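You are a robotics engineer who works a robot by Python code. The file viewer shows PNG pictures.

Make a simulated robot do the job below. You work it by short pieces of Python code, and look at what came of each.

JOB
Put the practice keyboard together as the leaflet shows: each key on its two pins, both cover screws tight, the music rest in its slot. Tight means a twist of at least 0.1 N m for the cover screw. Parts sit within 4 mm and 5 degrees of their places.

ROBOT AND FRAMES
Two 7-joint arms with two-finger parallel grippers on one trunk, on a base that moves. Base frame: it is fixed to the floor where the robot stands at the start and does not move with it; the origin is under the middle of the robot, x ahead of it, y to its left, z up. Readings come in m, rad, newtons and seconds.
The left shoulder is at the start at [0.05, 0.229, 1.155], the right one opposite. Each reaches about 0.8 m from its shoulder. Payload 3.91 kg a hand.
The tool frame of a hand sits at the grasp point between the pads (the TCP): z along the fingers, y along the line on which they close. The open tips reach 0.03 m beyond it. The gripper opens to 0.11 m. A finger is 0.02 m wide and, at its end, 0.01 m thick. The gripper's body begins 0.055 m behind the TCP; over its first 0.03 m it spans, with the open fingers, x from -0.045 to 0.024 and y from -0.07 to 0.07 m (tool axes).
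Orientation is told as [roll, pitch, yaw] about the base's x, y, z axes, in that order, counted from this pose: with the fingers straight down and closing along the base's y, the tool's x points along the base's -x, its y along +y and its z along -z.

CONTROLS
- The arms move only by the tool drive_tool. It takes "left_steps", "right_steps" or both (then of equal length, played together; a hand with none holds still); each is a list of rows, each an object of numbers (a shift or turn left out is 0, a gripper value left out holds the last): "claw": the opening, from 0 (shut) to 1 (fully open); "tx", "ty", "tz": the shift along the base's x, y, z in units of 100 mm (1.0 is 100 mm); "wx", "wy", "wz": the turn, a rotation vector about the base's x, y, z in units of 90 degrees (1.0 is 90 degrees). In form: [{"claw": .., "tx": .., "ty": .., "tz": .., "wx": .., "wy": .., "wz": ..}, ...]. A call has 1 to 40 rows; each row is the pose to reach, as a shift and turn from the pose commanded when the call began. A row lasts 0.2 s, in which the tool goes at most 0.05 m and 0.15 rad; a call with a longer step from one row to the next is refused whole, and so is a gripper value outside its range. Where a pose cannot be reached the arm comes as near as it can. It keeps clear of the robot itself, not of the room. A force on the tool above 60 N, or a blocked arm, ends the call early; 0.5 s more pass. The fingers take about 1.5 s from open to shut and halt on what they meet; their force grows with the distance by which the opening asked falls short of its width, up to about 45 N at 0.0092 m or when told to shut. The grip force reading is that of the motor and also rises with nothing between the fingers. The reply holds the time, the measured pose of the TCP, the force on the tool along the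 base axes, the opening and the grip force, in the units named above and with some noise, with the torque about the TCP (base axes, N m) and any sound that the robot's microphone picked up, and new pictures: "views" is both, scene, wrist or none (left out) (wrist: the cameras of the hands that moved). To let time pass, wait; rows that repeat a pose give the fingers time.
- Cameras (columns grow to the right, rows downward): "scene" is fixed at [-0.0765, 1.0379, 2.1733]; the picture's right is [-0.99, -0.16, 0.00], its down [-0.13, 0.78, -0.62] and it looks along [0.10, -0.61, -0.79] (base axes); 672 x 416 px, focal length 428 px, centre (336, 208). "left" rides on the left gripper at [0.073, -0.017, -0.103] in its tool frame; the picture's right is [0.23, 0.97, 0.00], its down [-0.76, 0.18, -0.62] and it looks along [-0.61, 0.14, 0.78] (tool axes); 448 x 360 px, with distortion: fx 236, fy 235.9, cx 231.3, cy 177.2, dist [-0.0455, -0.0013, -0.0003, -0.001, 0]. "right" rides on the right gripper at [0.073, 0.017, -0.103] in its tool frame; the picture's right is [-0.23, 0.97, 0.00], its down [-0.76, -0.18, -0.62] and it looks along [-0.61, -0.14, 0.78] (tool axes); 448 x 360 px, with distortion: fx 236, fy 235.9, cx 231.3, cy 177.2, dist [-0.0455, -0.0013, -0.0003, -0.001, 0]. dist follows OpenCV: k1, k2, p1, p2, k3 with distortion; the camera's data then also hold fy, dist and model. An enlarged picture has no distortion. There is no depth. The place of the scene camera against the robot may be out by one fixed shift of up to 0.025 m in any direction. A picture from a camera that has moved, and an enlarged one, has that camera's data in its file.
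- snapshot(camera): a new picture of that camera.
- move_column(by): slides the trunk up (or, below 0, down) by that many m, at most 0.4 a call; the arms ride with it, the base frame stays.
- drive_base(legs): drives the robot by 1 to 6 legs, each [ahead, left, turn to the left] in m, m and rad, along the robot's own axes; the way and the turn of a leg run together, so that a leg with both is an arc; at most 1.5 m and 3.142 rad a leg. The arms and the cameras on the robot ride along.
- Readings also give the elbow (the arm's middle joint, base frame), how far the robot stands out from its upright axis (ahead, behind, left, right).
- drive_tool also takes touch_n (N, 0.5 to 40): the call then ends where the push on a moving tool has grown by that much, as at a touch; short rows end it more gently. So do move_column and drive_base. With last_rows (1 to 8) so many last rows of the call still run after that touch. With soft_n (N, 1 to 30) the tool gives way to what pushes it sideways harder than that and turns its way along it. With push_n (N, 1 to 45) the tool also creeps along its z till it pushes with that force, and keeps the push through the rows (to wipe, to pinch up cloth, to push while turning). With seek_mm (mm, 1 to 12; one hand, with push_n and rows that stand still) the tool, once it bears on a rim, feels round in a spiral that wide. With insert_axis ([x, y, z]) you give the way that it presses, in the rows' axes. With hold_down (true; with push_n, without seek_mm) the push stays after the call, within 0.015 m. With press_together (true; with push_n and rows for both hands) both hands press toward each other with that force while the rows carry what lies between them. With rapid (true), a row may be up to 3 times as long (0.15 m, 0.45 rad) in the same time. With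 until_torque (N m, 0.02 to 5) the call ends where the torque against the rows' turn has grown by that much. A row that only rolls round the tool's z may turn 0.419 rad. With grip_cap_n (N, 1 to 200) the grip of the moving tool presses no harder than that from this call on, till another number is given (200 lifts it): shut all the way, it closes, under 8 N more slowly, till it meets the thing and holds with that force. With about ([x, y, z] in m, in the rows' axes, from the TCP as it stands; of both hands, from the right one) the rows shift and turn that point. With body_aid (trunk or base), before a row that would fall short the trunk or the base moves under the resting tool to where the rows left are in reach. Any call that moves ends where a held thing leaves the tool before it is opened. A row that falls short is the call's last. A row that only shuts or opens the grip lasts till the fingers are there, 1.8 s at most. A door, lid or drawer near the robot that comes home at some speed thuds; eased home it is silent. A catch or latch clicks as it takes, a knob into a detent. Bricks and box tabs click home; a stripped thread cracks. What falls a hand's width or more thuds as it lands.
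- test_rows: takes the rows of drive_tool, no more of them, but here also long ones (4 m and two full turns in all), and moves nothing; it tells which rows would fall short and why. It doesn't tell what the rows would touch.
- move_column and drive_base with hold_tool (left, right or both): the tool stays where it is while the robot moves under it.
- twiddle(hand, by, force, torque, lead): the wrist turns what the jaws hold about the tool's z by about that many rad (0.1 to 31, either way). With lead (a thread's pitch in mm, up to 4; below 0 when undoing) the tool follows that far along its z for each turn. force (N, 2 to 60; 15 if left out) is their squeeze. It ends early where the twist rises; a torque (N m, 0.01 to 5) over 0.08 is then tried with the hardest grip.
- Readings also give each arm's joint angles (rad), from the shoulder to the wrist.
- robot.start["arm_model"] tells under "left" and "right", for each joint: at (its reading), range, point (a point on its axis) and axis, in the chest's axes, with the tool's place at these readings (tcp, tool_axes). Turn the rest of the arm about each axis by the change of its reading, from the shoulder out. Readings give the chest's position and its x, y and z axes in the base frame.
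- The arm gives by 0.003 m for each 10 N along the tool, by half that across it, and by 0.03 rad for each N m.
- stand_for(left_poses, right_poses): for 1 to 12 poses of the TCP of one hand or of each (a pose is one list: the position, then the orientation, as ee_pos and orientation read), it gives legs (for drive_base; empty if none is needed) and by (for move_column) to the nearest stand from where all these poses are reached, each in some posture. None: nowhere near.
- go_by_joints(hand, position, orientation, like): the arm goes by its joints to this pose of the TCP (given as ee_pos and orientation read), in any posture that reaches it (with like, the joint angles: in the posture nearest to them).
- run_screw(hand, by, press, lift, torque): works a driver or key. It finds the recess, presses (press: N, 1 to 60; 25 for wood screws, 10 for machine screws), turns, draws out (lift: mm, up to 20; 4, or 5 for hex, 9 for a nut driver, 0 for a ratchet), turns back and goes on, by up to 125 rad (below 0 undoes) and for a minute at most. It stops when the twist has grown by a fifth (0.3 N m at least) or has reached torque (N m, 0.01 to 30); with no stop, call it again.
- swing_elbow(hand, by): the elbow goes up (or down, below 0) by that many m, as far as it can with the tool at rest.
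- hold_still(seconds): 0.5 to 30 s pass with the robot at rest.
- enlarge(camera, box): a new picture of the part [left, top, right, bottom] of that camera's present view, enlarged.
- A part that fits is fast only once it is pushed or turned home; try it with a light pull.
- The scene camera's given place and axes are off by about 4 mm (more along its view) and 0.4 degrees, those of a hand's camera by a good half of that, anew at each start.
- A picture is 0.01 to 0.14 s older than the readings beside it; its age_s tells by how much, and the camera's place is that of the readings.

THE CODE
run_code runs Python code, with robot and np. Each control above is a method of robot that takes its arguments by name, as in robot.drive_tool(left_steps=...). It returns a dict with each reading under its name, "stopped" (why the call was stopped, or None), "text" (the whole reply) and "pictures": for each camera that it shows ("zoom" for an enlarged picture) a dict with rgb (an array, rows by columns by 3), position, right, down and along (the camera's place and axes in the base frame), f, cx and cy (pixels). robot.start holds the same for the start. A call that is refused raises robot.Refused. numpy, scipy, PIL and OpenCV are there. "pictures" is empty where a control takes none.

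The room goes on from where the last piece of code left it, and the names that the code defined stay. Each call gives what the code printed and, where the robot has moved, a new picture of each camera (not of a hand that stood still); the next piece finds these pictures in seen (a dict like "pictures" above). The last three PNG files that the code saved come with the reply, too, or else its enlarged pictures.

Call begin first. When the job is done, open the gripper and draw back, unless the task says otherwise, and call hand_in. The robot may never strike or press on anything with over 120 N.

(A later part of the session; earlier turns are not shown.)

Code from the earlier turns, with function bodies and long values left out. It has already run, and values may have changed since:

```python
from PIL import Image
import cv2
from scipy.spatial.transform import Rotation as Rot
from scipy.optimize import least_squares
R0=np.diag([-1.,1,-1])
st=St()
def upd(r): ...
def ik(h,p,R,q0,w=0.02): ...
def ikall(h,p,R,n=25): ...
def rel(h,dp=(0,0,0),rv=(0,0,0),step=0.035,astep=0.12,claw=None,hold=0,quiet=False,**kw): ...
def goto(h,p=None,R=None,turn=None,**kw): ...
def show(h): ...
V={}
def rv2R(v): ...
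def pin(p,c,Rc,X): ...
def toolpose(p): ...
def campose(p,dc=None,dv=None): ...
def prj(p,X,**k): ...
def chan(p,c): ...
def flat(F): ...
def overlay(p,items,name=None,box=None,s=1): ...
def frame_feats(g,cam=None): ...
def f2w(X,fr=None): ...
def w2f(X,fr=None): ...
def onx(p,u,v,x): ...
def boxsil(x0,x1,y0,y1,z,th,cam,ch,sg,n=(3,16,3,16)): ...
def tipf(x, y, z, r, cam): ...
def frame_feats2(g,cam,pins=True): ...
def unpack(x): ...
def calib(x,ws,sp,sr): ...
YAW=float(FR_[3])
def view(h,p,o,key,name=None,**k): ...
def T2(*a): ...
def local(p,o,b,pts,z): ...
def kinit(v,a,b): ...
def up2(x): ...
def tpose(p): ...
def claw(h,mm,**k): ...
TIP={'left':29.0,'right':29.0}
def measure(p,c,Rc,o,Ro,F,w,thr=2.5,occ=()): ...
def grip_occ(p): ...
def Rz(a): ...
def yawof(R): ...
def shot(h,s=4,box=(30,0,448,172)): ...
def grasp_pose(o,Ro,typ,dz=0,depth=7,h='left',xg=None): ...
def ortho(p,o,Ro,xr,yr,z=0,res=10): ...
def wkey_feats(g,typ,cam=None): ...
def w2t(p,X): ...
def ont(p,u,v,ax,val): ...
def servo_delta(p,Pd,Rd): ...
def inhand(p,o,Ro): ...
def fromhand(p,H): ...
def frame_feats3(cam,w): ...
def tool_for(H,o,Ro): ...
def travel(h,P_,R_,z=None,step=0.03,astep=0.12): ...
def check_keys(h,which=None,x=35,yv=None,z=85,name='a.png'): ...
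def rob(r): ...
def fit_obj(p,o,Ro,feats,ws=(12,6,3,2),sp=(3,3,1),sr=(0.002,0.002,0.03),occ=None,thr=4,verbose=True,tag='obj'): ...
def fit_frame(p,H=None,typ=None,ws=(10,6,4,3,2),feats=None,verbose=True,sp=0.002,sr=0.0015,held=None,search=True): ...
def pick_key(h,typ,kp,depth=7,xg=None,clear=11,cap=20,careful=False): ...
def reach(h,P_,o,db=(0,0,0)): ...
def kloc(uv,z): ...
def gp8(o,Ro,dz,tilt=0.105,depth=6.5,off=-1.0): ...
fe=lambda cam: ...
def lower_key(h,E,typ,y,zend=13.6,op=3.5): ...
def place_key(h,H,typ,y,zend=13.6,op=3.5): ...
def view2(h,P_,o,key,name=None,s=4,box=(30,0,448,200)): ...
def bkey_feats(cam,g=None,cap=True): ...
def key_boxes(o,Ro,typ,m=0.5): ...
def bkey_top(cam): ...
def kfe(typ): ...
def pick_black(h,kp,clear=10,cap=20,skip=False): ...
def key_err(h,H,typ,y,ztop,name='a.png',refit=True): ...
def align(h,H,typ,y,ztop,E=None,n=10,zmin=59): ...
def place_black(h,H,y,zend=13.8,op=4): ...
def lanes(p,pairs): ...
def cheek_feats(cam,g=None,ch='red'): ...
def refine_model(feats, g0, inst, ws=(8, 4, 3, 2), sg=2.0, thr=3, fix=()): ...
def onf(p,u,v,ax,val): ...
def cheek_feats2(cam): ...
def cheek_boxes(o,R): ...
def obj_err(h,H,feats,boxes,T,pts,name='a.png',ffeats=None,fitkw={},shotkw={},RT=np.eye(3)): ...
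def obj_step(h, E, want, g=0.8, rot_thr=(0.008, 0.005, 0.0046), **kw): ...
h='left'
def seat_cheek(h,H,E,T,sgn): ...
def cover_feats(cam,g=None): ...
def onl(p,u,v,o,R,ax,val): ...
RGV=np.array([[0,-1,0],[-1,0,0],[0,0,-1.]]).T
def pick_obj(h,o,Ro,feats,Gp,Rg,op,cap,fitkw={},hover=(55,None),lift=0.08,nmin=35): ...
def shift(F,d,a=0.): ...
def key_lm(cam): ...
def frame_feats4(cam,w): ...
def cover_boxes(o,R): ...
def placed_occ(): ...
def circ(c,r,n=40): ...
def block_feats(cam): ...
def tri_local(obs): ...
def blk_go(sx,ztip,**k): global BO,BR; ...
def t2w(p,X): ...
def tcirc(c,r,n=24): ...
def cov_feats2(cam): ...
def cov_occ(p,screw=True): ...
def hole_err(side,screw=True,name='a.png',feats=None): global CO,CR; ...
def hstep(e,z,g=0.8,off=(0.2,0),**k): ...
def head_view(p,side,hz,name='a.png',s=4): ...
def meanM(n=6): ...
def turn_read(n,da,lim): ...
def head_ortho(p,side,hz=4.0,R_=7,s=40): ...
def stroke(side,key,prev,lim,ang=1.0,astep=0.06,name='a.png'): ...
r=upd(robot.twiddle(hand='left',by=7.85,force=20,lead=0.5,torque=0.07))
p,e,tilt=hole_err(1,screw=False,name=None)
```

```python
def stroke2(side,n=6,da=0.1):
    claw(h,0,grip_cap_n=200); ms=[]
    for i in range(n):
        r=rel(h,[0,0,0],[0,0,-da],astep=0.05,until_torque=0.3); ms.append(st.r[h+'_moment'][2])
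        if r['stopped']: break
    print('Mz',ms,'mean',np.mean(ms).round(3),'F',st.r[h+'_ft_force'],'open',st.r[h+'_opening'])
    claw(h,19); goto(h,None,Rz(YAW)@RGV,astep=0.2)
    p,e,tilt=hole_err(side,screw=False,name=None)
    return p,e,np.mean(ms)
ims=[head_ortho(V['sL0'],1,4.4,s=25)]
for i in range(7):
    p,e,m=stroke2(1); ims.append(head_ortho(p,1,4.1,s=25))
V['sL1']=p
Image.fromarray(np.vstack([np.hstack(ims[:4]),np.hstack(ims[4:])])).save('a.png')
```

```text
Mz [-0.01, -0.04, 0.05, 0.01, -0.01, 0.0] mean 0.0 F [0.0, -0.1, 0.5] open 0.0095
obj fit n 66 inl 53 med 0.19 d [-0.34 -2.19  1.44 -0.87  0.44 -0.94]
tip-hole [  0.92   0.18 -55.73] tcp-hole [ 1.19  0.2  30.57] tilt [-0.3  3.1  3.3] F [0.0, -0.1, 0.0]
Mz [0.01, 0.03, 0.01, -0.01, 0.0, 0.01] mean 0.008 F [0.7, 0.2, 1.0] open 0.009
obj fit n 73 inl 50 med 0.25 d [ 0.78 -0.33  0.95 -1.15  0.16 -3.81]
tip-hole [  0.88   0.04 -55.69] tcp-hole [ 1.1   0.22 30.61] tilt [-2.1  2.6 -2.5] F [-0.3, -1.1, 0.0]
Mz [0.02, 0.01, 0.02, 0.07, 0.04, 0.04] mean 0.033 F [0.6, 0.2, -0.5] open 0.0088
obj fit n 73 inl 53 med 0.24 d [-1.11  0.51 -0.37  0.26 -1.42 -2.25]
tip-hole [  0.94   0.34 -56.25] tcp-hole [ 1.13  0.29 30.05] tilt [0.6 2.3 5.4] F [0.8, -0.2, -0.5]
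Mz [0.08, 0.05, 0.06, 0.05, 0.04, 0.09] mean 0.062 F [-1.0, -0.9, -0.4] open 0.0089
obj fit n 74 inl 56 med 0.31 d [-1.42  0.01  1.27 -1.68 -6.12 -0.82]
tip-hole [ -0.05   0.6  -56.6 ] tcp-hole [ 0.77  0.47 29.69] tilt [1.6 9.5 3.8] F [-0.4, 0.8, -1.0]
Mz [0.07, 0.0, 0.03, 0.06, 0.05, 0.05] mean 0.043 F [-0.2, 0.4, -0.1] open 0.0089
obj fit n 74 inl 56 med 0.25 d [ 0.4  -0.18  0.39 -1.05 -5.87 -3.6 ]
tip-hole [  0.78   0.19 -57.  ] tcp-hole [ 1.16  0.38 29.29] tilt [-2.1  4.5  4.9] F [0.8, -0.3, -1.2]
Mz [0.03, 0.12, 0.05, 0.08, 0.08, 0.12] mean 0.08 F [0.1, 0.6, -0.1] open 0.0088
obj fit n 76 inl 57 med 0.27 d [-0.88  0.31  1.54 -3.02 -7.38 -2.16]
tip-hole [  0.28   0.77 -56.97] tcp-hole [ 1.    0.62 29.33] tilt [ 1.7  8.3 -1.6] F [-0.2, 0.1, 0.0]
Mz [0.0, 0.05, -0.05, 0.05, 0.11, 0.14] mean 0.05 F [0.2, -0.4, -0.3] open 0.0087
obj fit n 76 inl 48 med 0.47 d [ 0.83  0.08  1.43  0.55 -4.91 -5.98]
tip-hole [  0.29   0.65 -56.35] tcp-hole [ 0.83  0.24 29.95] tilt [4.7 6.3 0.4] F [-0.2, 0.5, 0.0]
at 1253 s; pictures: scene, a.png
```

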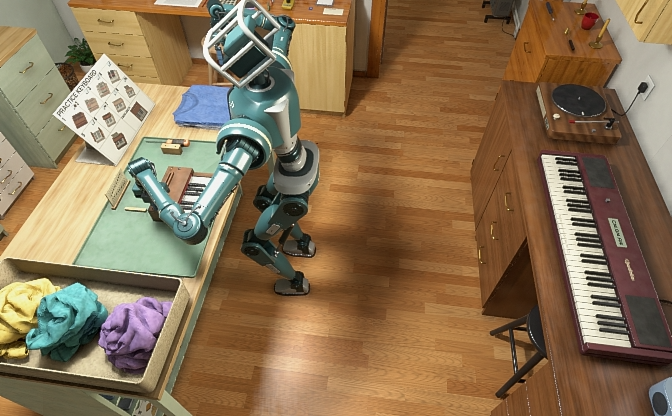

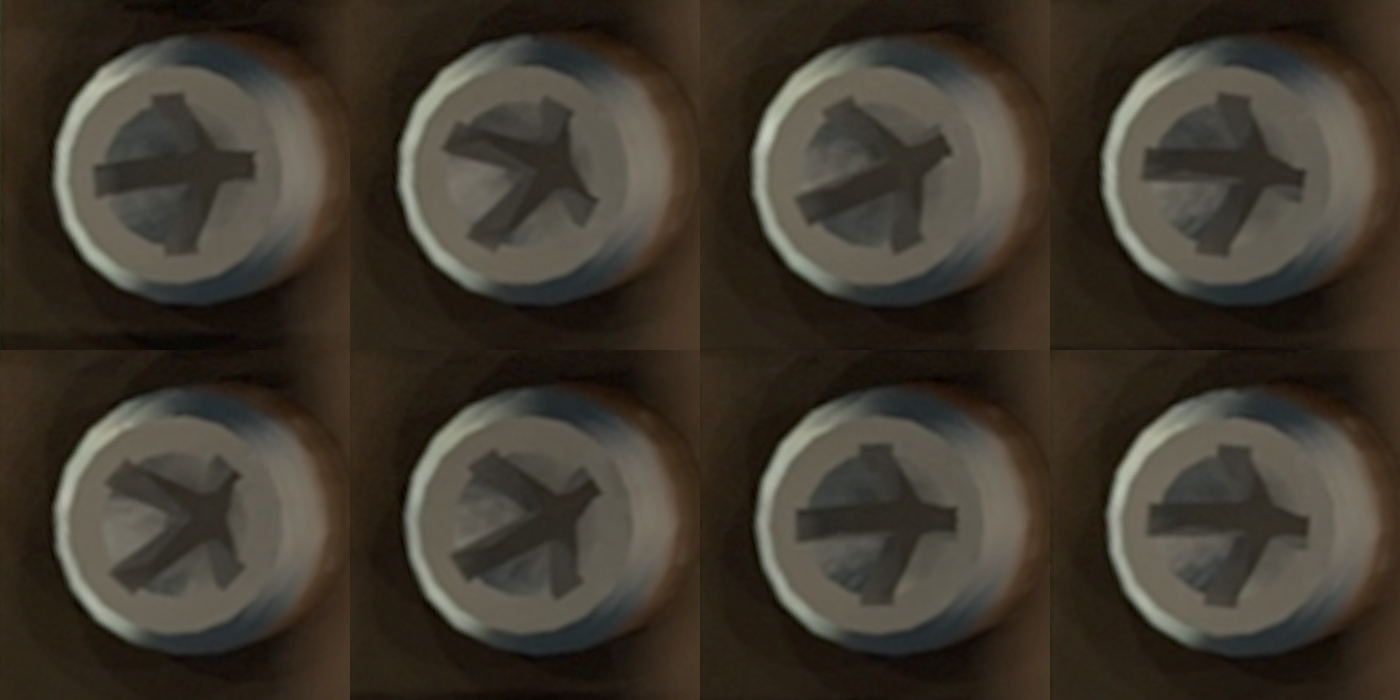

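```python
rel(h,[0,0,0.01],step=0.003); rel(h,[0,0,0.08],step=0.02)
r=upd(robot.swing_elbow(hand='left',by=0.08)); print(st.r['left_elbow'],r['stopped'])
claw(h,100)
goto(h,[0.87,-0.20,1.0],Rz(YAW)@RGV,step=0.03)
p=view2(h,[0.87,-0.19,0.94],Rz(YAW)@RGV,'d1','a.png',s=4,box=(30,0,448,172))
p=view2(h,[0.87,-0.25,0.94],Rz(YAW)@RGV,'d2','b.png',s=4,box=(30,0,448,172)); show(h)
for hh in ('left','right'): print(hh,[j['range'] for j in robot.start['arm_model'][hh]['joints']] if 'joints' in robot.start['arm_model'][hh] else robot.start['arm_model'][hh])
```

```text
[0.4889, 0.3479, 1.1936] None
left pos [0.8699, -0.2508, 0.9389] ori [-0.002, 0.001, 1.625] F [0.7, -0.9, -0.6] M [0.01, 0.01, -0.01] open 0.1005 grip 0.0 q [1.574, -0.23, -1.735, 0.796, -1.456, 1.452, -0.546]
left {'at': [-0.2796, 2.19894, 0.64612, 2.16875, -0.91333, 1.45683, -2.2897], 'range': [[-1.15192, 2.96706], [-0.40143, 2.56563], [-2.56563, 2.56563], [0.03491, 2.51327], [-2.86234, 2.86234], [-2.00713, 2.00713], [-3.00197, 3.00197]], 'point': [[0.05, 0.1646, 0.0], [0.05, 0.229, 0.0], [0.0651, 0.3043, 0.0525], [0.1183, 0.4728, 0.18], [0.1939, 0.4103, 0.1813], [0.3273, 0.2578, 0.1583], [0.3273, 0.2577, 0.1033]], 'axis': [[0.0, -1.0, 0.0], [0.9612, 0.0, -0.2759], [-0.1621, -0.8091, -0.5648], [0.4005, 0.4692, -0.7871], [-0.654, 0.748, 0.113], [0.7527, 0.6584, -0.001], [0.0003, 0.0012, 1.0]], 'slides': [False, False, False, False, False, False, False], 'tcp': [0.3273, 0.2575, -0.0317], 'tool_axes': [[-1.0, 0.0003, 0.0003], [0.0003, 1.0, -0.0012], [-0.0003, -0.0012, -1.0]]}
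right {'at': [1.89194, 0.54891, -1.32977, 1.75231, -1.20759, 1.90869, -1.8387], 'range': [[-1.15192, 2.96706], [-0.40143, 2.56563], [-2.56563, 2.56563], [0.03491, 2.51327], [-2.86234, 2.86234], [-2.00713, 2.00713], [-3.00197, 3.00197]], 'point': [[0.05, -0.1646, 0.0], [0.05, -0.229, 0.0], [0.1253, -0.2775, 0.025], [0.309, -0.3742, 0.0912], [0.3507, -0.2942, 0.1297], [0.4022, -0.1087, 0.1973], [0.4022, -0.1087, 0.1423]], 'axis': [[0.0, -1.0, 0.0], [0.3157, 0.0, -0.9489], [0.8095, -0.5218, 0.2693], [-0.4247, -0.2036, 0.8821], [0.2526, 0.909, 0.3315], [-0.9635, 0.2676, 0.0007], [-0.0006, 0.0002, -1.0]], 'slides': [False, False, False, False, False, False, False], 'tcp': [0.4021, -0.1087, 0.0073], 'tool_axes': [[-1.0, 0.003, 0.0006], [0.003, 1.0, 0.0002], [-0.0006, 0.0002, -1.0]]}
at 1264 s; pictures: scene, left, a.png, b.png
```

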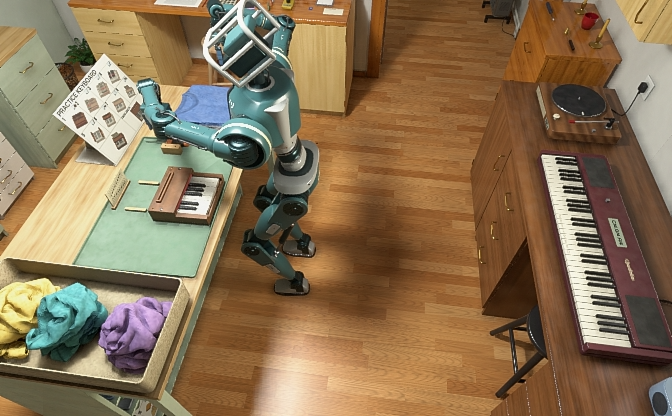

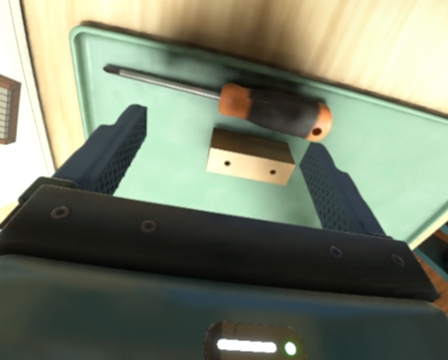

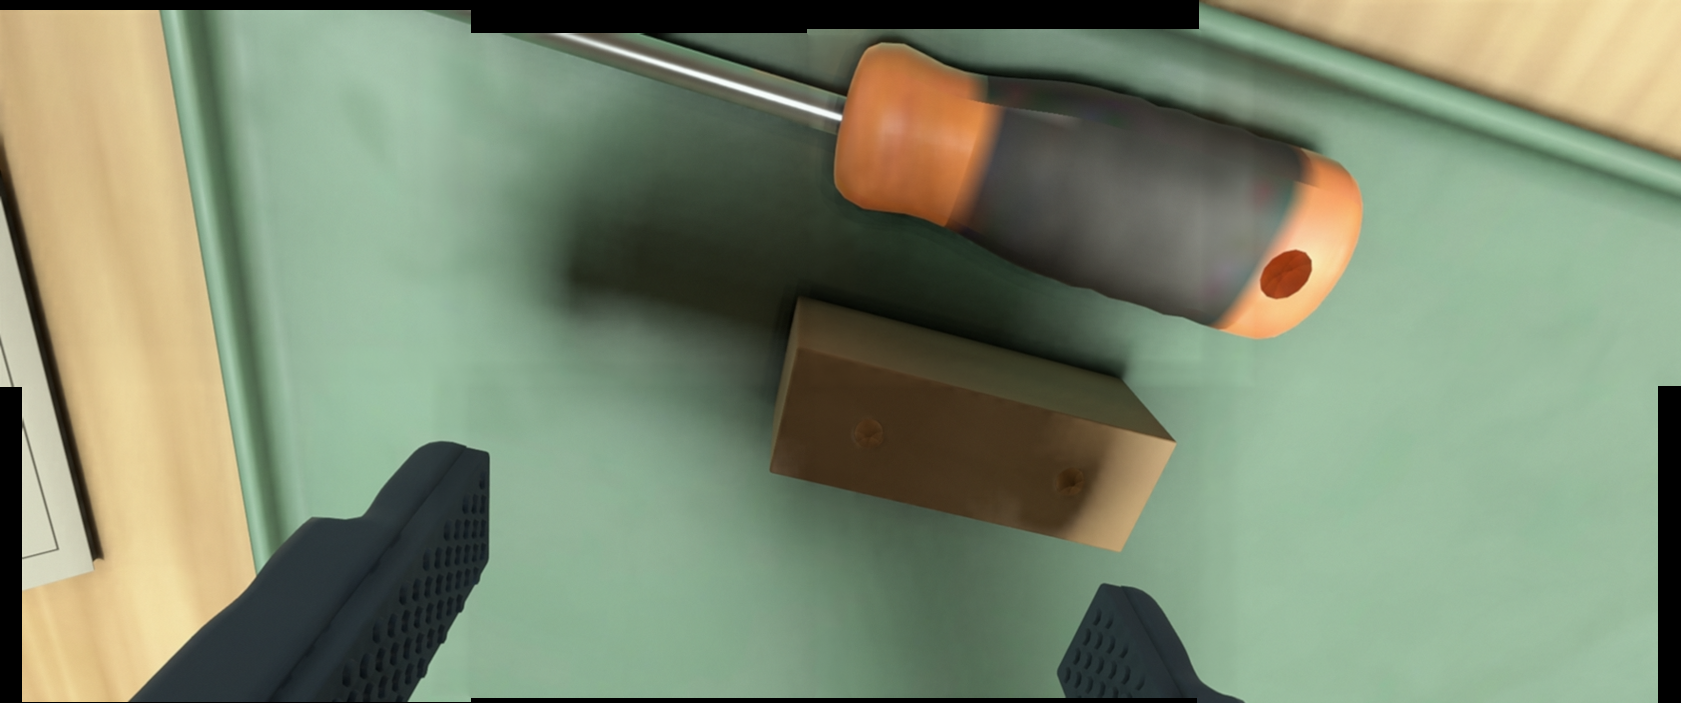

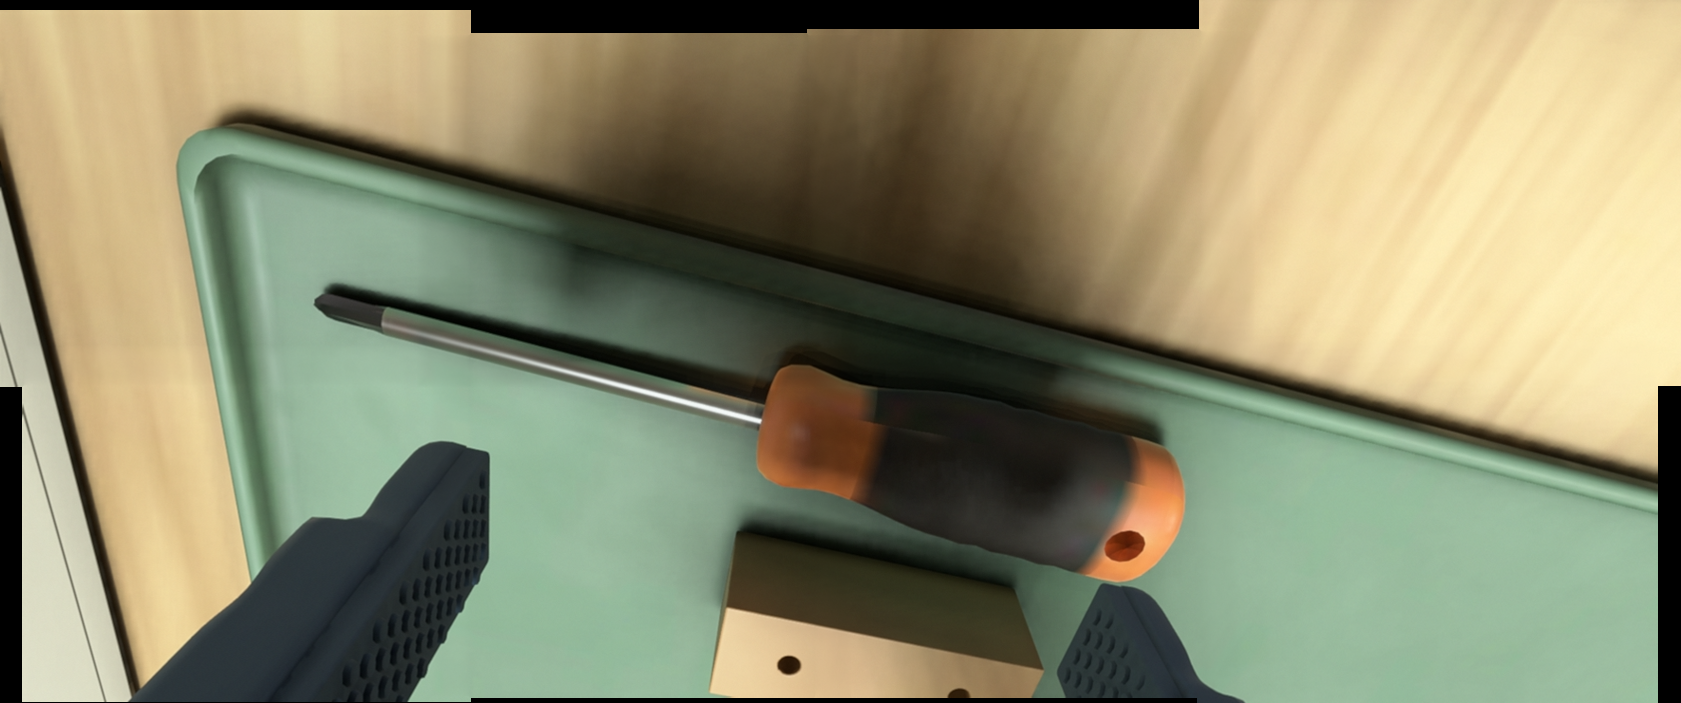

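```python
p=view2(h,[0.87,-0.22,0.93],Rz(YAW)@RGV,'d3','a.png',s=4,box=(30,0,448,172))
p=view2(h,[0.84,-0.21,0.97],Rz(YAW)@RGV,'d4','b.png',s=4,box=(30,0,448,172))
```

```text
at 1267 s; pictures: scene, left, a.png, b.png
```

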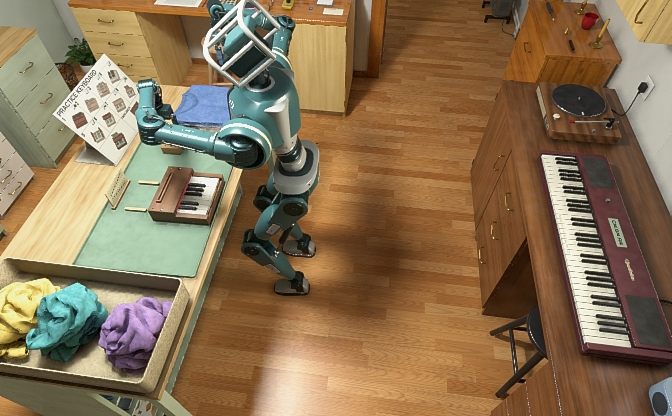

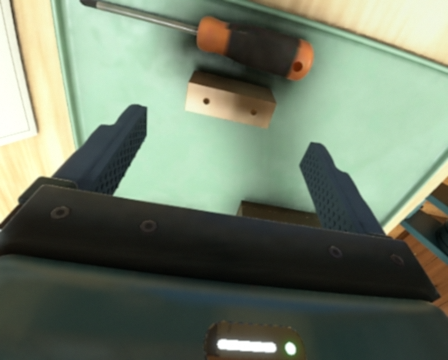

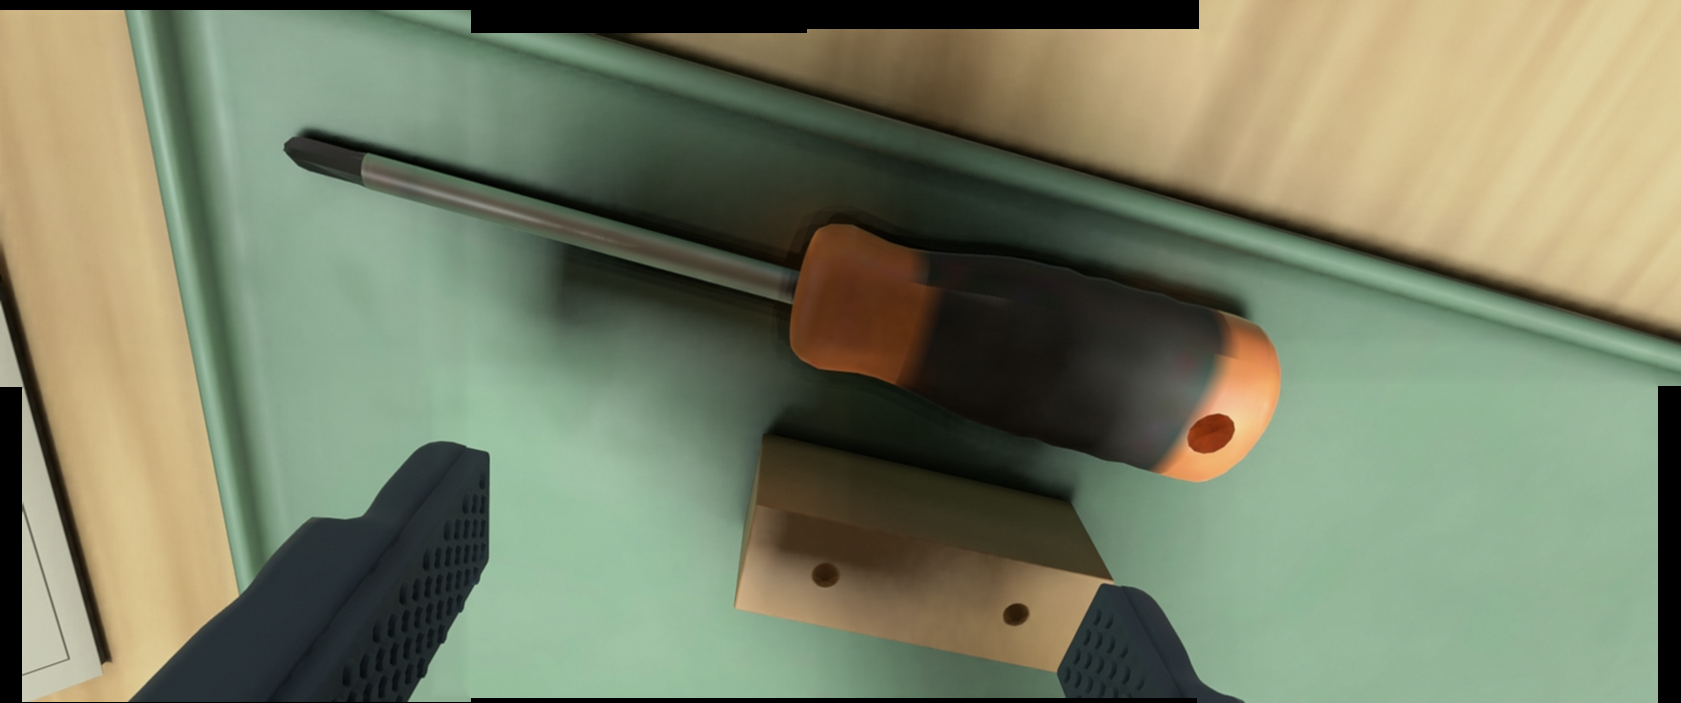

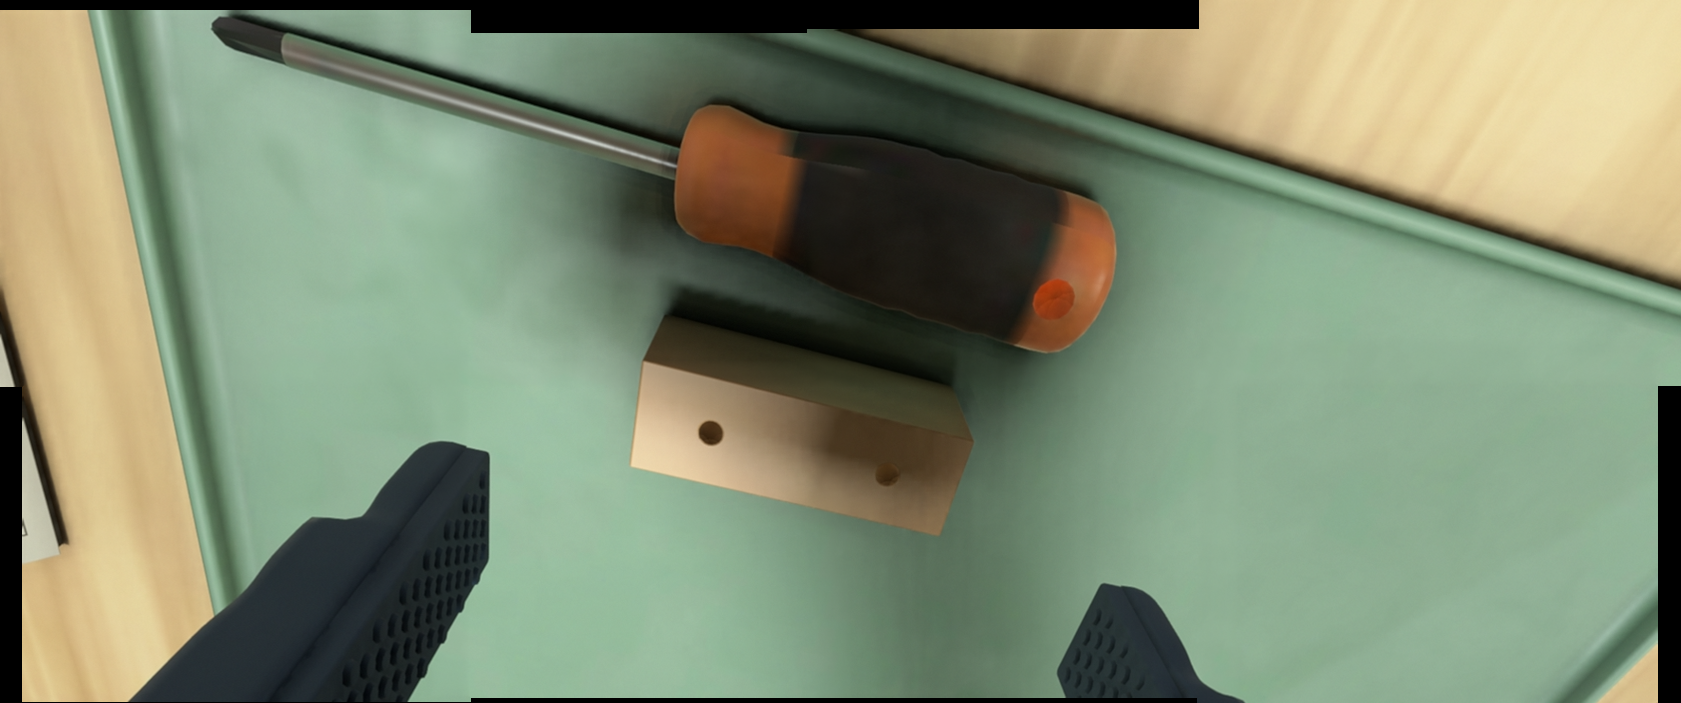

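```python
BO=np.array([0.8362,-0.2002,0.8660]); BR=Rz(YAW)
def align_to_block(p,**k):
    p['dv']=np.zeros(6)
    o,Ro=fit_obj(p,BO,BR,block_feats,ws=(25,12,6,3,2),sp=(3,3,2),sr=(0.003,0.003,0.006),thr=2,**k)
    tp,tR=toolpose(p); Rd=BR@Ro.T; p['dv']=np.r_[BO+Rd@(tp-o)-tp,Rot.from_matrix(Rd).as_rotvec()]
    return p['dv']
for k in ('d1','d2','d3','d4'): print(align_to_block(V[k])*1000)
for nm,a,b,c in [('tip',(315,303),(284,149),(212,26)),('band',(384,319),(363,169),(283,49)),('junc',(763,417),(795,287),(678,163)),('hole',(1124,546),(1211,433),(1053,299))]:
    print(nm,*T2('d2',a,'d3',b,'d4',c))
```

```text
obj fit n 97 inl 92 med 0.13 d [ 0.61 -0.89 -0.1   0.81 -0.83 -2.9 ]
[-0.6352  1.0091  0.0679 -0.8525  0.78    2.899 ]
obj fit n 67 inl 66 med 0.08 d [ 0.07 -0.8  -1.33  1.04 -0.47 -0.55]
[-0.0539  0.8921  1.3734 -1.0656  0.4071  0.5496]
obj fit n 79 inl 71 med 0.08 d [ 0.22 -0.97 -0.83 -0.83 -0.22 -0.39]
[-0.2552  0.912   0.8046  0.8196  0.2684  0.3893]
obj fit n 99 inl 78 med 0.22 d [-0.87 -0.37 -1.41 -2.26 -1.17  0.16]
[ 0.9799  0.1927  1.3846  2.1873  1.2967 -0.1633]
tip [ 0.9805 -0.2417  0.8338] [0.1 0.2 0.1]
band [ 0.9665 -0.242   0.8323] [0.3 0.1 0.4]
junc [ 0.879  -0.2472  0.8399] [0.5 0.2 0.4]
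hole [ 0.791  -0.2487  0.8588] [0.  0.1 0.1]
at 1267 s; pictures: none, as the robot has not moved
```

```python
from scipy.interpolate import PchipInterpolator
def frame_from_axis(a):
    a=np.array(a,float); a/=np.linalg.norm(a); y=np.cross(a,[0,0,1.]) if abs(a[2])<0.9 else np.cross(a,[0,1.,0]); y/=np.linalg.norm(y); return np.c_[np.cross(y,a),y,a]
DO=np.array([0.9808,-0.2412,0.8305]); DR=frame_from_axis(DO-np.array([0.879,-0.2472,0.8395]))
p=V['d3']; c,_=campose(p); cl=(c-DO)@DR; ph=np.arctan2(cl[1],cl[0]); ev=np.array([-np.sin(ph),np.cos(ph),0])
S_,W_=np.meshgrid(np.arange(-10,215,1/6),np.arange(-25,25,1/6))
ims=[]
for k in ('d2','d3','d4','d1'):
    p=V[k]; c,_=campose(p); cl=(c-DO)@DR; ph=np.arctan2(cl[1],cl[0]); ev=np.array([-np.sin(ph),np.cos(ph),0])
    X=DO+(W_.ravel()[:,None]*ev+np.outer(-S_.ravel(),[0,0,1]))@DR.T/1000
    Q=prj(p,X).astype(np.float32).reshape(*S_.shape,2); im=cv2.remap(p['rgb'],Q[...,0],Q[...,1],cv2.INTER_CUBIC)
    im[::30,::3]=(255,255,0); im[::3,::60]=(255,255,0); im[150,::2]=(255,0,0); ims.append(im)
Image.fromarray(np.vstack(ims)).save('a.png')
```

```text
at 1267 s; pictures: a.png
```

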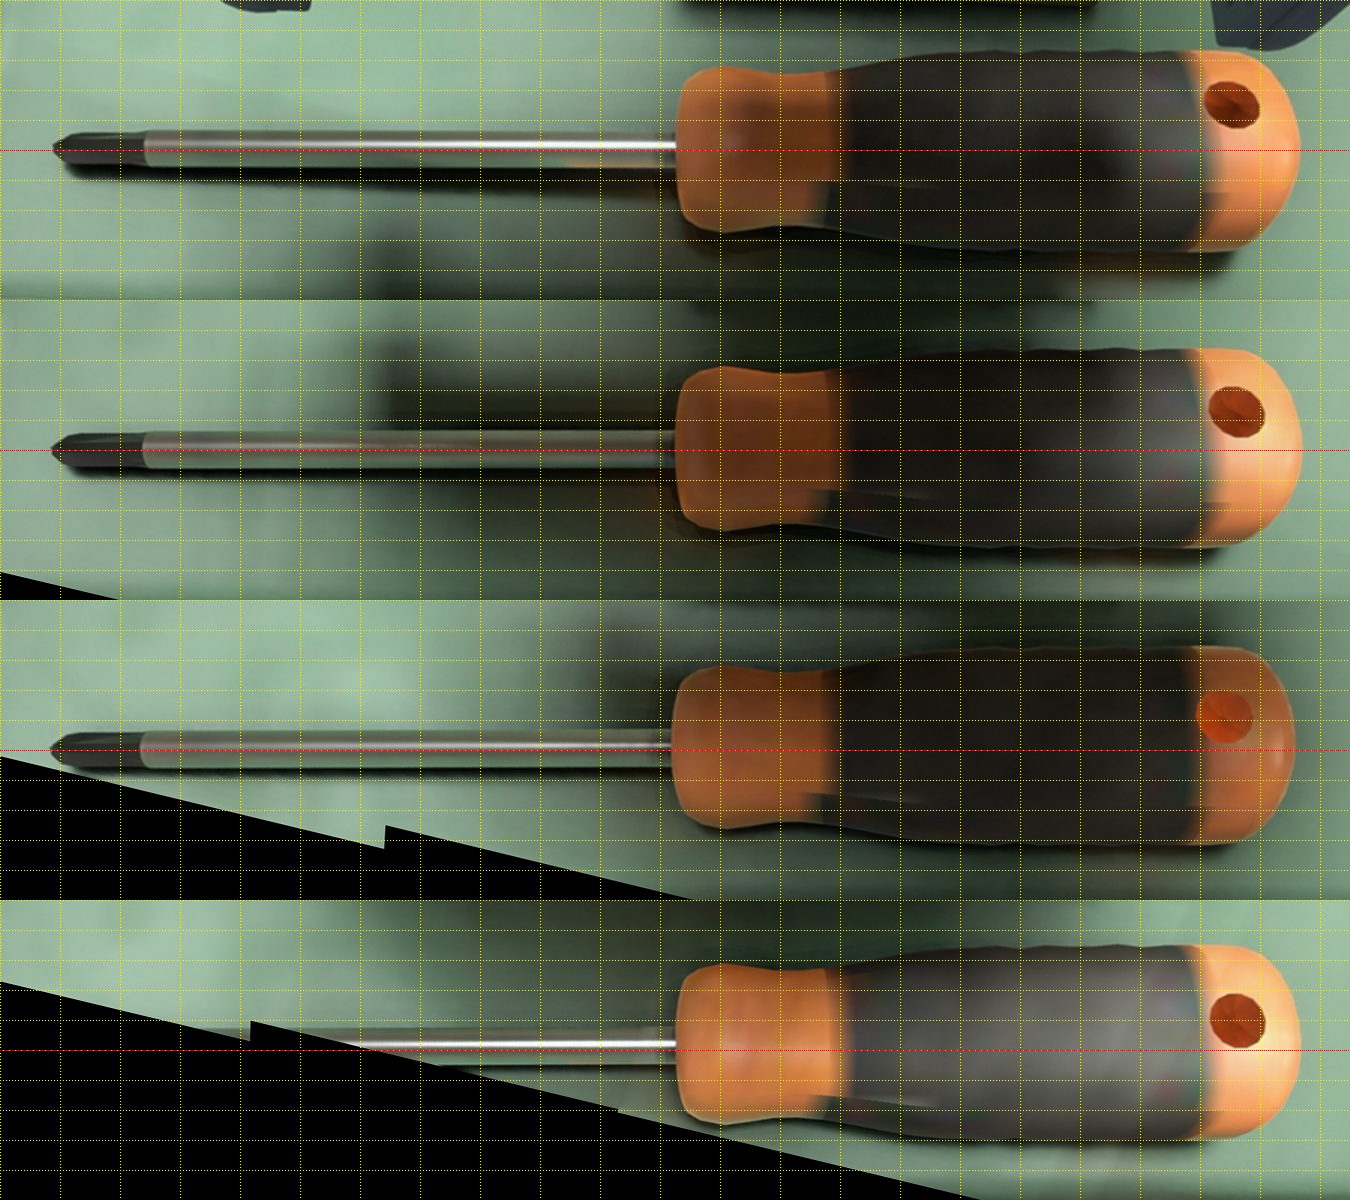

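```python
PROF=PchipInterpolator([102,104,110,121,128,140,152,170,192,196,200,203.5,205],[7.5,11.4,13.4,12.4,13,15.3,16.35,16.4,16.3,15.8,13,7.5,0])
def rev_sil(cam,ss,r,dr,ch='rgb',sg=0):
    F=[]; rho=np.hypot(cam[0],cam[1]); ph0=np.arctan2(cam[1],cam[0]); z=-ss; drz=-dr
    cs=(r+drz*(cam[2]-z))/rho; ok=np.abs(cs)<0.92
    if not ok.any(): return []
    z,r,drz,cs=z[ok],r[ok],drz[ok],cs[ok]
    for s in (1,-1):
        ph=ph0+s*np.arccos(cs); u=np.c_[np.cos(ph),np.sin(ph),0*ph]; X=u*r[:,None]+np.outer(z,[0,0,1]); n=u-np.outer(drz,[0,0,1]); n/=np.linalg.norm(n,axis=1)[:,None]
        t=np.cross(n,cam-X); t/=np.linalg.norm(t,axis=1)[:,None]; F.append((X,t,-n,ch,sg))
    return F
def drv_feats(cam):
    s1=np.linspace(7,99,24); s2=np.r_[103,np.linspace(104,198,34),200,202]
    return rev_sil(cam,s1,np.full(len(s1),3.0),0*s1)+rev_sil(cam,s2,PROF(s2),PROF(s2,1))+rev_sil(cam,np.array([1.2,2.5]),np.array([1.3,2.0]),np.array([.5,.5]))
def drv_occ(o,R): return [(o,R,(-11,-11,-200),(11,11,-104))]
def fit_drv(ps,o,Ro,ws=(14,7,4,2),sp=(3,3,3),sr=(0.03,0.03),occs=None,thr=2.5):
    x=np.zeros(5); S=np.r_[np.array(sp)/1000,sr]; P_=lambda x:(o+Ro@x[:3],Ro@rv2R([x[3],x[4],0]))
    for w in ws:
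        o1,R1=P_(x); obs=[]
        for i,p in enumerate(ps):
            c,Rc=campose(p); F=drv_feats((c-o1)@R1*1000); q,n,ok=measure(p,c,Rc,o1,R1,F,w,thr=thr,occ=grip_occ(p)+(occs[i] if occs else [])); obs.append((p,c,Rc,q[ok],n[ok],flat(F)[0][ok]/1000))
        def e_(x):
            o1,R1=P_(x); return np.concatenate([np.sum((pin(p,c,Rc,o1+X@R1.T)-q)*n,1) for p,c,Rc,q,n,X in obs])
        x=least_squares(lambda x:np.r_[rob(e_(x)/(0.8 if w<5 else w/4)),x/S],x,x_scale=1e-3).x
    o1,R1=P_(x); e=np.abs(e_(x))
    for p,c,Rc,q,n,X in obs: p['pts_drv']=pin(p,c,Rc,o1+X@R1.T)
    print('drv n',len(e),'inl',(e<1.2).sum(),'med',np.median(e).round(2),'d',(x*1000).round(1)); return o1,R1
DO,DR=fit_drv([V[k] for k in ('d1','d2','d3','d4')],DO+[0,0,0.002],DR)
print(DO,DR[:,2],DO-DR[:,2]*0.085,DO-DR[:,2]*0.205); DO0,DR0=DO.copy(),DR.copy()
overlay(V['d3'],[(V['d3']['pts_drv'],(255,0,0))],'a.png')
Pg=DO-DR[:,2]*0.086+[0,0,0.022]; DY=np.arctan2(DR[1,2],DR[0,2]); print(DY)
for y in (0,np.pi):
    print(y,[(q.round(2),round(m,2)) for q,m in ikall('right',Pg,Rz(DY+y)@R0,n=14)])
```

```text
drv n 373 inl 278 med 0.75 d [-1.9 -0.1 -0.3 -3.9  8.9]
[ 0.9803 -0.2411  0.8307] [ 0.9954  0.0547 -0.0791] [ 0.8957 -0.2457  0.8374] [ 0.7762 -0.2523  0.8469]
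0.05493662173062864
0 [(array([ 1.44,  0.34, -1.72,  1.2 , -1.62,  1.34, -2.27]), np.float64(0.67)), (array([ 1.37,  0.34, -1.61,  1.2 ,  1.43, -1.41,  0.87]), np.float64(0.6))]
3.141592653589793 [(array([ 1.43,  0.34, -1.72,  1.2 , -1.63,  1.35,  0.88]), np.float64(0.66))]
at 1267 s; pictures: a.png
```

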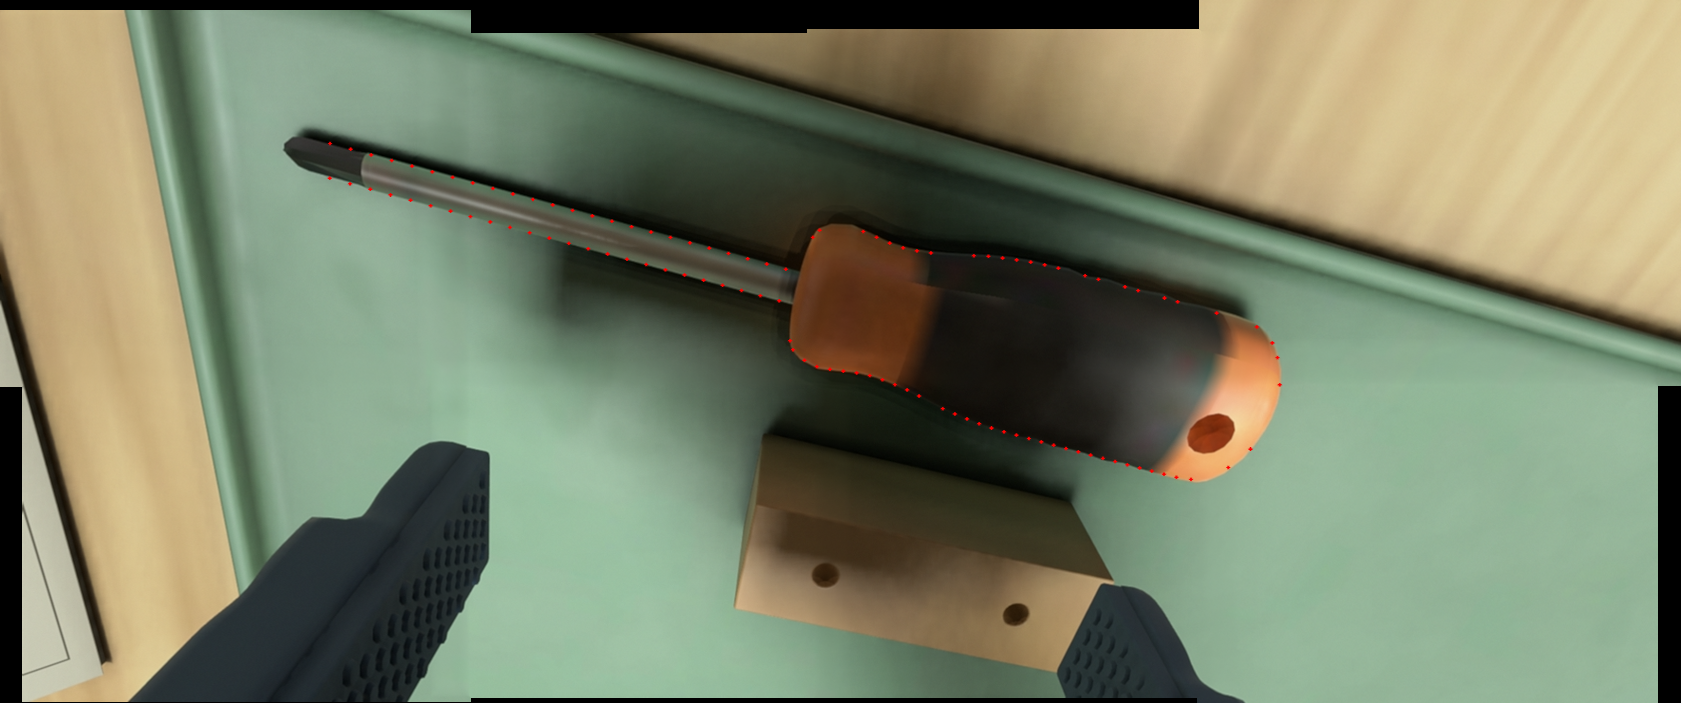

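```python
p=V['d3']; ims=[]
for k,z in (('d3',0.8267),('d3',0.837),('d4',0.8267),('d4',0.837)):
    p=V[k]; S_,W_=np.meshgrid(np.arange(80,160,1/5),np.arange(50,-60,-1/5))
    u=np.array([np.cos(DY),np.sin(DY),0]); v=np.array([-u[1],u[0],0])
    X=np.r_[DO[:2],z]+(-S_.ravel()[:,None]*u+W_.ravel()[:,None]*v)/1000
    Q=prj(p,X).astype(np.float32).reshape(*S_.shape,2); im=cv2.remap(p['rgb'],Q[...,0],Q[...,1],cv2.INTER_CUBIC)
    im[::50,::3]=(255,255,0); im[::3,::50]=(255,255,0); im[250,::2]=(255,0,0); ims.append(im)
Image.fromarray(np.hstack(ims)).save('a.png')
def tool_R(z,x):
    z=np.array(z,float); z/=np.linalg.norm(z); x=np.array(x,float); x-=z*(x@z); x/=np.linalg.norm(x); return np.c_[x,np.cross(z,x),z]
q0=np.array([1.44,0.34,-1.72,1.2,-1.62,1.34,-2.27])
for P_ in ([0.80,-0.22,1.02],[0.72,-0.2,1.02]):
  for az in (0.3,0.8,1.2,1.57):
    Rr=tool_R([np.cos(az),np.sin(az),0],[0,0,1])
    # follow from pick pose
    Ra=Rz(DY)@R0; rv=Rot.from_matrix(Rr@Ra.T).as_rotvec(); q=q0.copy(); worst=0; mm=9
    for s in np.linspace(0,1,12):
        q,e,er,m=ik('right',np.array([0.865,-0.247,1.0])*(1-s)+s*np.array(P_),rv2R(rv*s)@Ra,q); worst=max(worst,e+er); mm=min(mm,m)
    print(P_,az,np.linalg.norm(rv).round(2),q.round(2),round(worst,3),round(mm,2))
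```

```text
[0.8, -0.22, 1.02] 0.3 2.97 [-0.24 -0.4  -0.22  2.3  -2.86  0.61 -0.67] 0.057 0.0
[0.8, -0.22, 1.02] 0.8 2.62 [ 0.03  0.24 -0.24  2.24 -2.31  0.7  -0.43] 0.0 0.27
[0.8, -0.22, 1.02] 1.2 2.36 [ 0.52  0.87 -0.77  2.03 -1.04  0.34 -1.1 ] 0.0 0.48
[0.8, -0.22, 1.02] 1.57 2.13 [ 0.62  0.75 -0.73  1.76 -0.78  0.87 -1.34] 0.0 0.52
[0.72, -0.2, 1.02] 0.3 2.97 [-0.61 -0.4  -0.44  2.45 -2.86  0.45 -0.82] 0.065 0.0
[0.72, -0.2, 1.02] 0.8 2.62 [-0.24  0.11 -0.29  2.47 -2.45  0.75 -0.5 ] 0.0 0.05
[0.72, -0.2, 1.02] 1.2 2.36 [ 0.39  0.94 -0.82  2.3  -1.63  0.18 -0.58] 0.0 0.21
[0.72, -0.2, 1.02] 1.57 2.13 [ 0.42  0.81 -0.68  2.07 -0.92  0.71 -1.23] 0.0 0.44
at 1267 s; pictures: a.png
```

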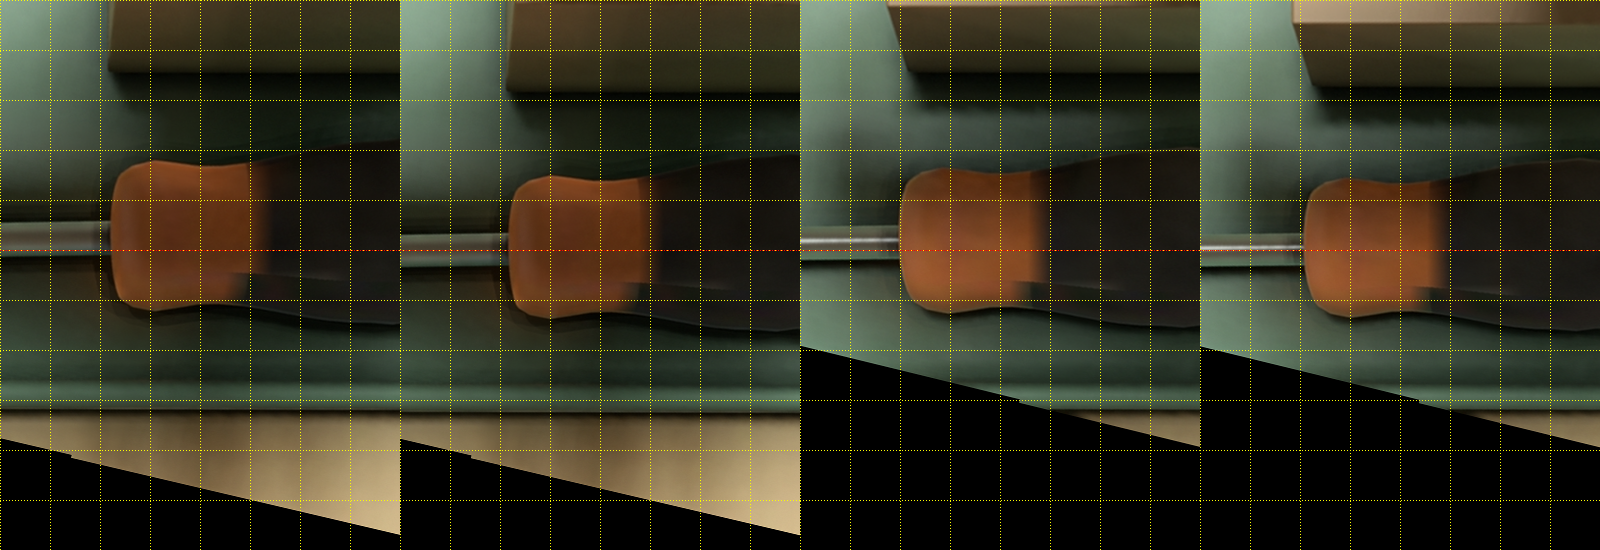

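```python
goto('left',[0.80,-0.15,1.04],Rz(YAW)@RGV,step=0.03); goto('left',[0.74,0.06,1.08],Rz(YAW)@RGV,step=0.03)
claw('right',17,grip_cap_n=200)
print(TIP)
SG=90.0
Gd=DO-DR[:,2]*SG/1000; Rg_r=Rz(DY)@R0
r=goto('right',[Gd[0],Gd[1],1.02],Rg_r,step=0.03); show('right')
r=goto('right',[Gd[0],Gd[1],0.8267+0.029+0.05],Rg_r,step=0.012); show('right')
p=shot('right',s=4,box=(60,0,400,172)); V['r1']=p
print(align_to_block(p)*1000)
o,Ro=fit_drv([p],DO,DR,sp=(1,2,2),sr=(0.01,0.01))
overlay(p,[(p['pts_obj'],(0,255,255)),(p['pts_drv'],(255,0,0))],'a.png')
```

```text
{'left': 29.0, 'right': 29.0}
right pos [0.8918, -0.2458, 1.0217] ori [-0.003, 0.004, 0.054] F [0.1, 0.8, -0.3] M [0.0, -0.03, -0.01] open 0.0169 grip 0.1 q [1.696, 0.377, -1.607, 1.283, -1.457, 1.618, -2.241]
right pos [0.8904, -0.2452, 0.9043] ori [0.0, -0.004, 0.053] F [0.1, 0.7, 0.4] M [0.03, 0.0, 0.01] open 0.0169 grip 0.0 q [1.513, 0.375, -1.703, 1.288, -1.581, 1.407, -2.229]
obj fit n 61 inl 53 med 0.16 d [ 1.16 -2.41 -1.71 -2.2  -0.06 -3.62]
[-1.1362  2.4444  1.607   2.1944  0.1821  3.6224]
drv n 68 inl 62 med 0.53 d [-1.6  0.5  1.1 -4.7 31. ]
at 1278 s; pictures: scene, right, left, a.png
```

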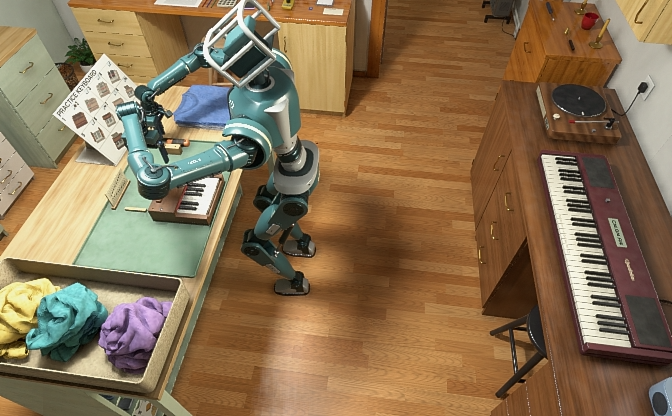

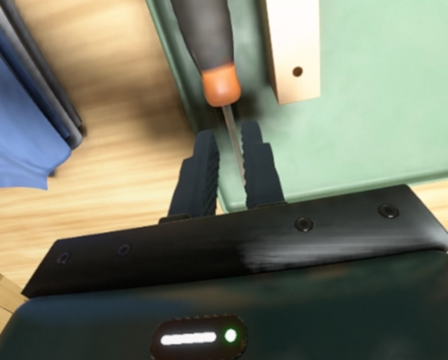

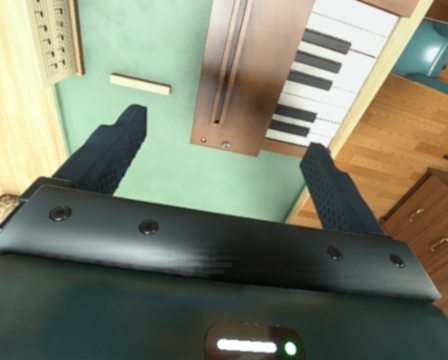

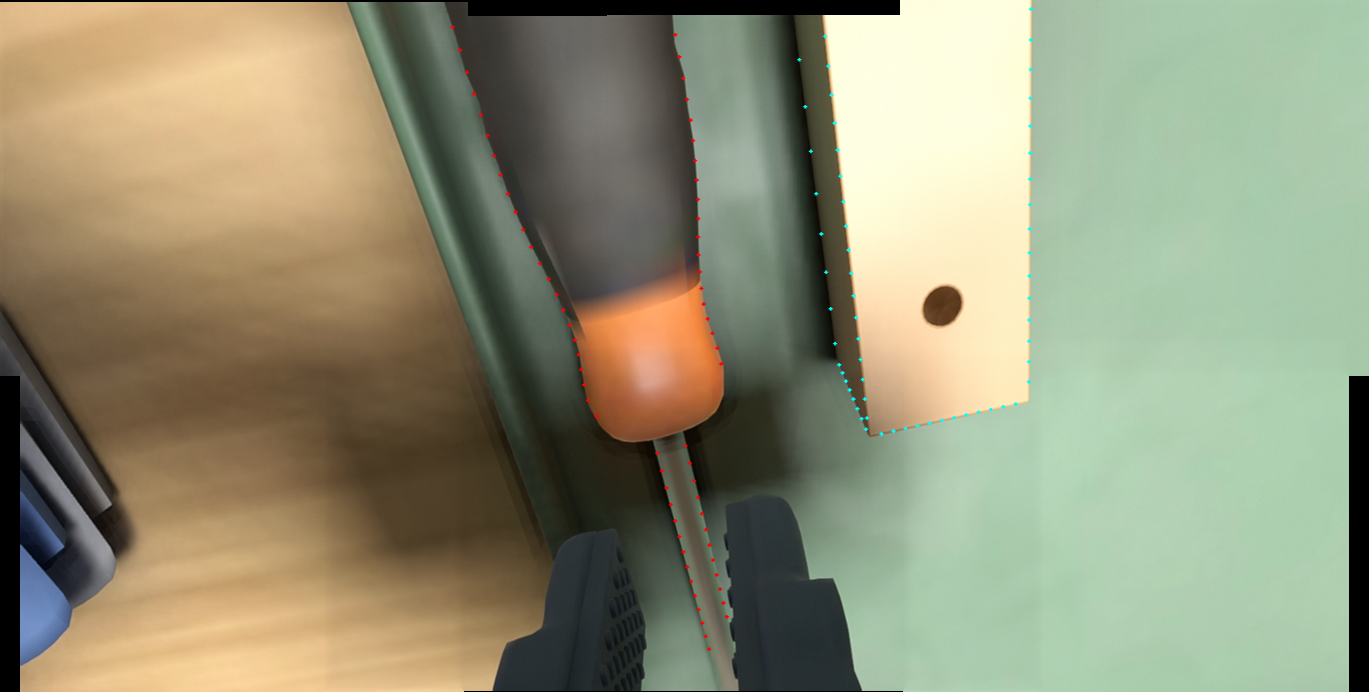

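```python
def r_go(ztip,name='a.png'):
    p=shot('right',s=4,box=(60,0,400,172)); align_to_block(p)
    dp,rv=servo_delta(p,np.array([Gd[0],Gd[1],0.8267+0.029+ztip/1000]),Rg_r); print('dp',dp*1000,'rv',rv*1000)
    w=p['opening']*500
    tips=np.array([[x,s*w,29] for x in (-9,0,9) for s in (1,-1)])
    c,_=campose(p); F=drv_feats((c-DO)@DR*1000)
    overlay(p,[(p['pts_obj'],(0,255,255)),(prj(p,DO+flat(F)[0]@DR.T/1000),(255,0,0)),(prj(p,t2w(p,tips)),(255,255,0))],name)
    return p,dp,rv
dp,rv=servo_delta(p,np.array([Gd[0],Gd[1],0.8267+0.029+0.019]),Rg_r); print(dp*1000,rv*1000)
rel('right',dp,rv*0.7,step=0.004,touch_n=4)
p,dp,rv=r_go(2.0)
```

```text
[  1.0254  -2.5849 -32.2016] [-1.8123  3.73   -2.69  ]
obj fit n 60 inl 56 med 0.16 d [ 1.88 -0.9  -1.85  0.56  0.8  -3.25]
dp [  0.3224   0.341  -17.0521] rv [-0.8542  1.454  -1.8449]
at 1281 s; pictures: scene, right, a.png
```

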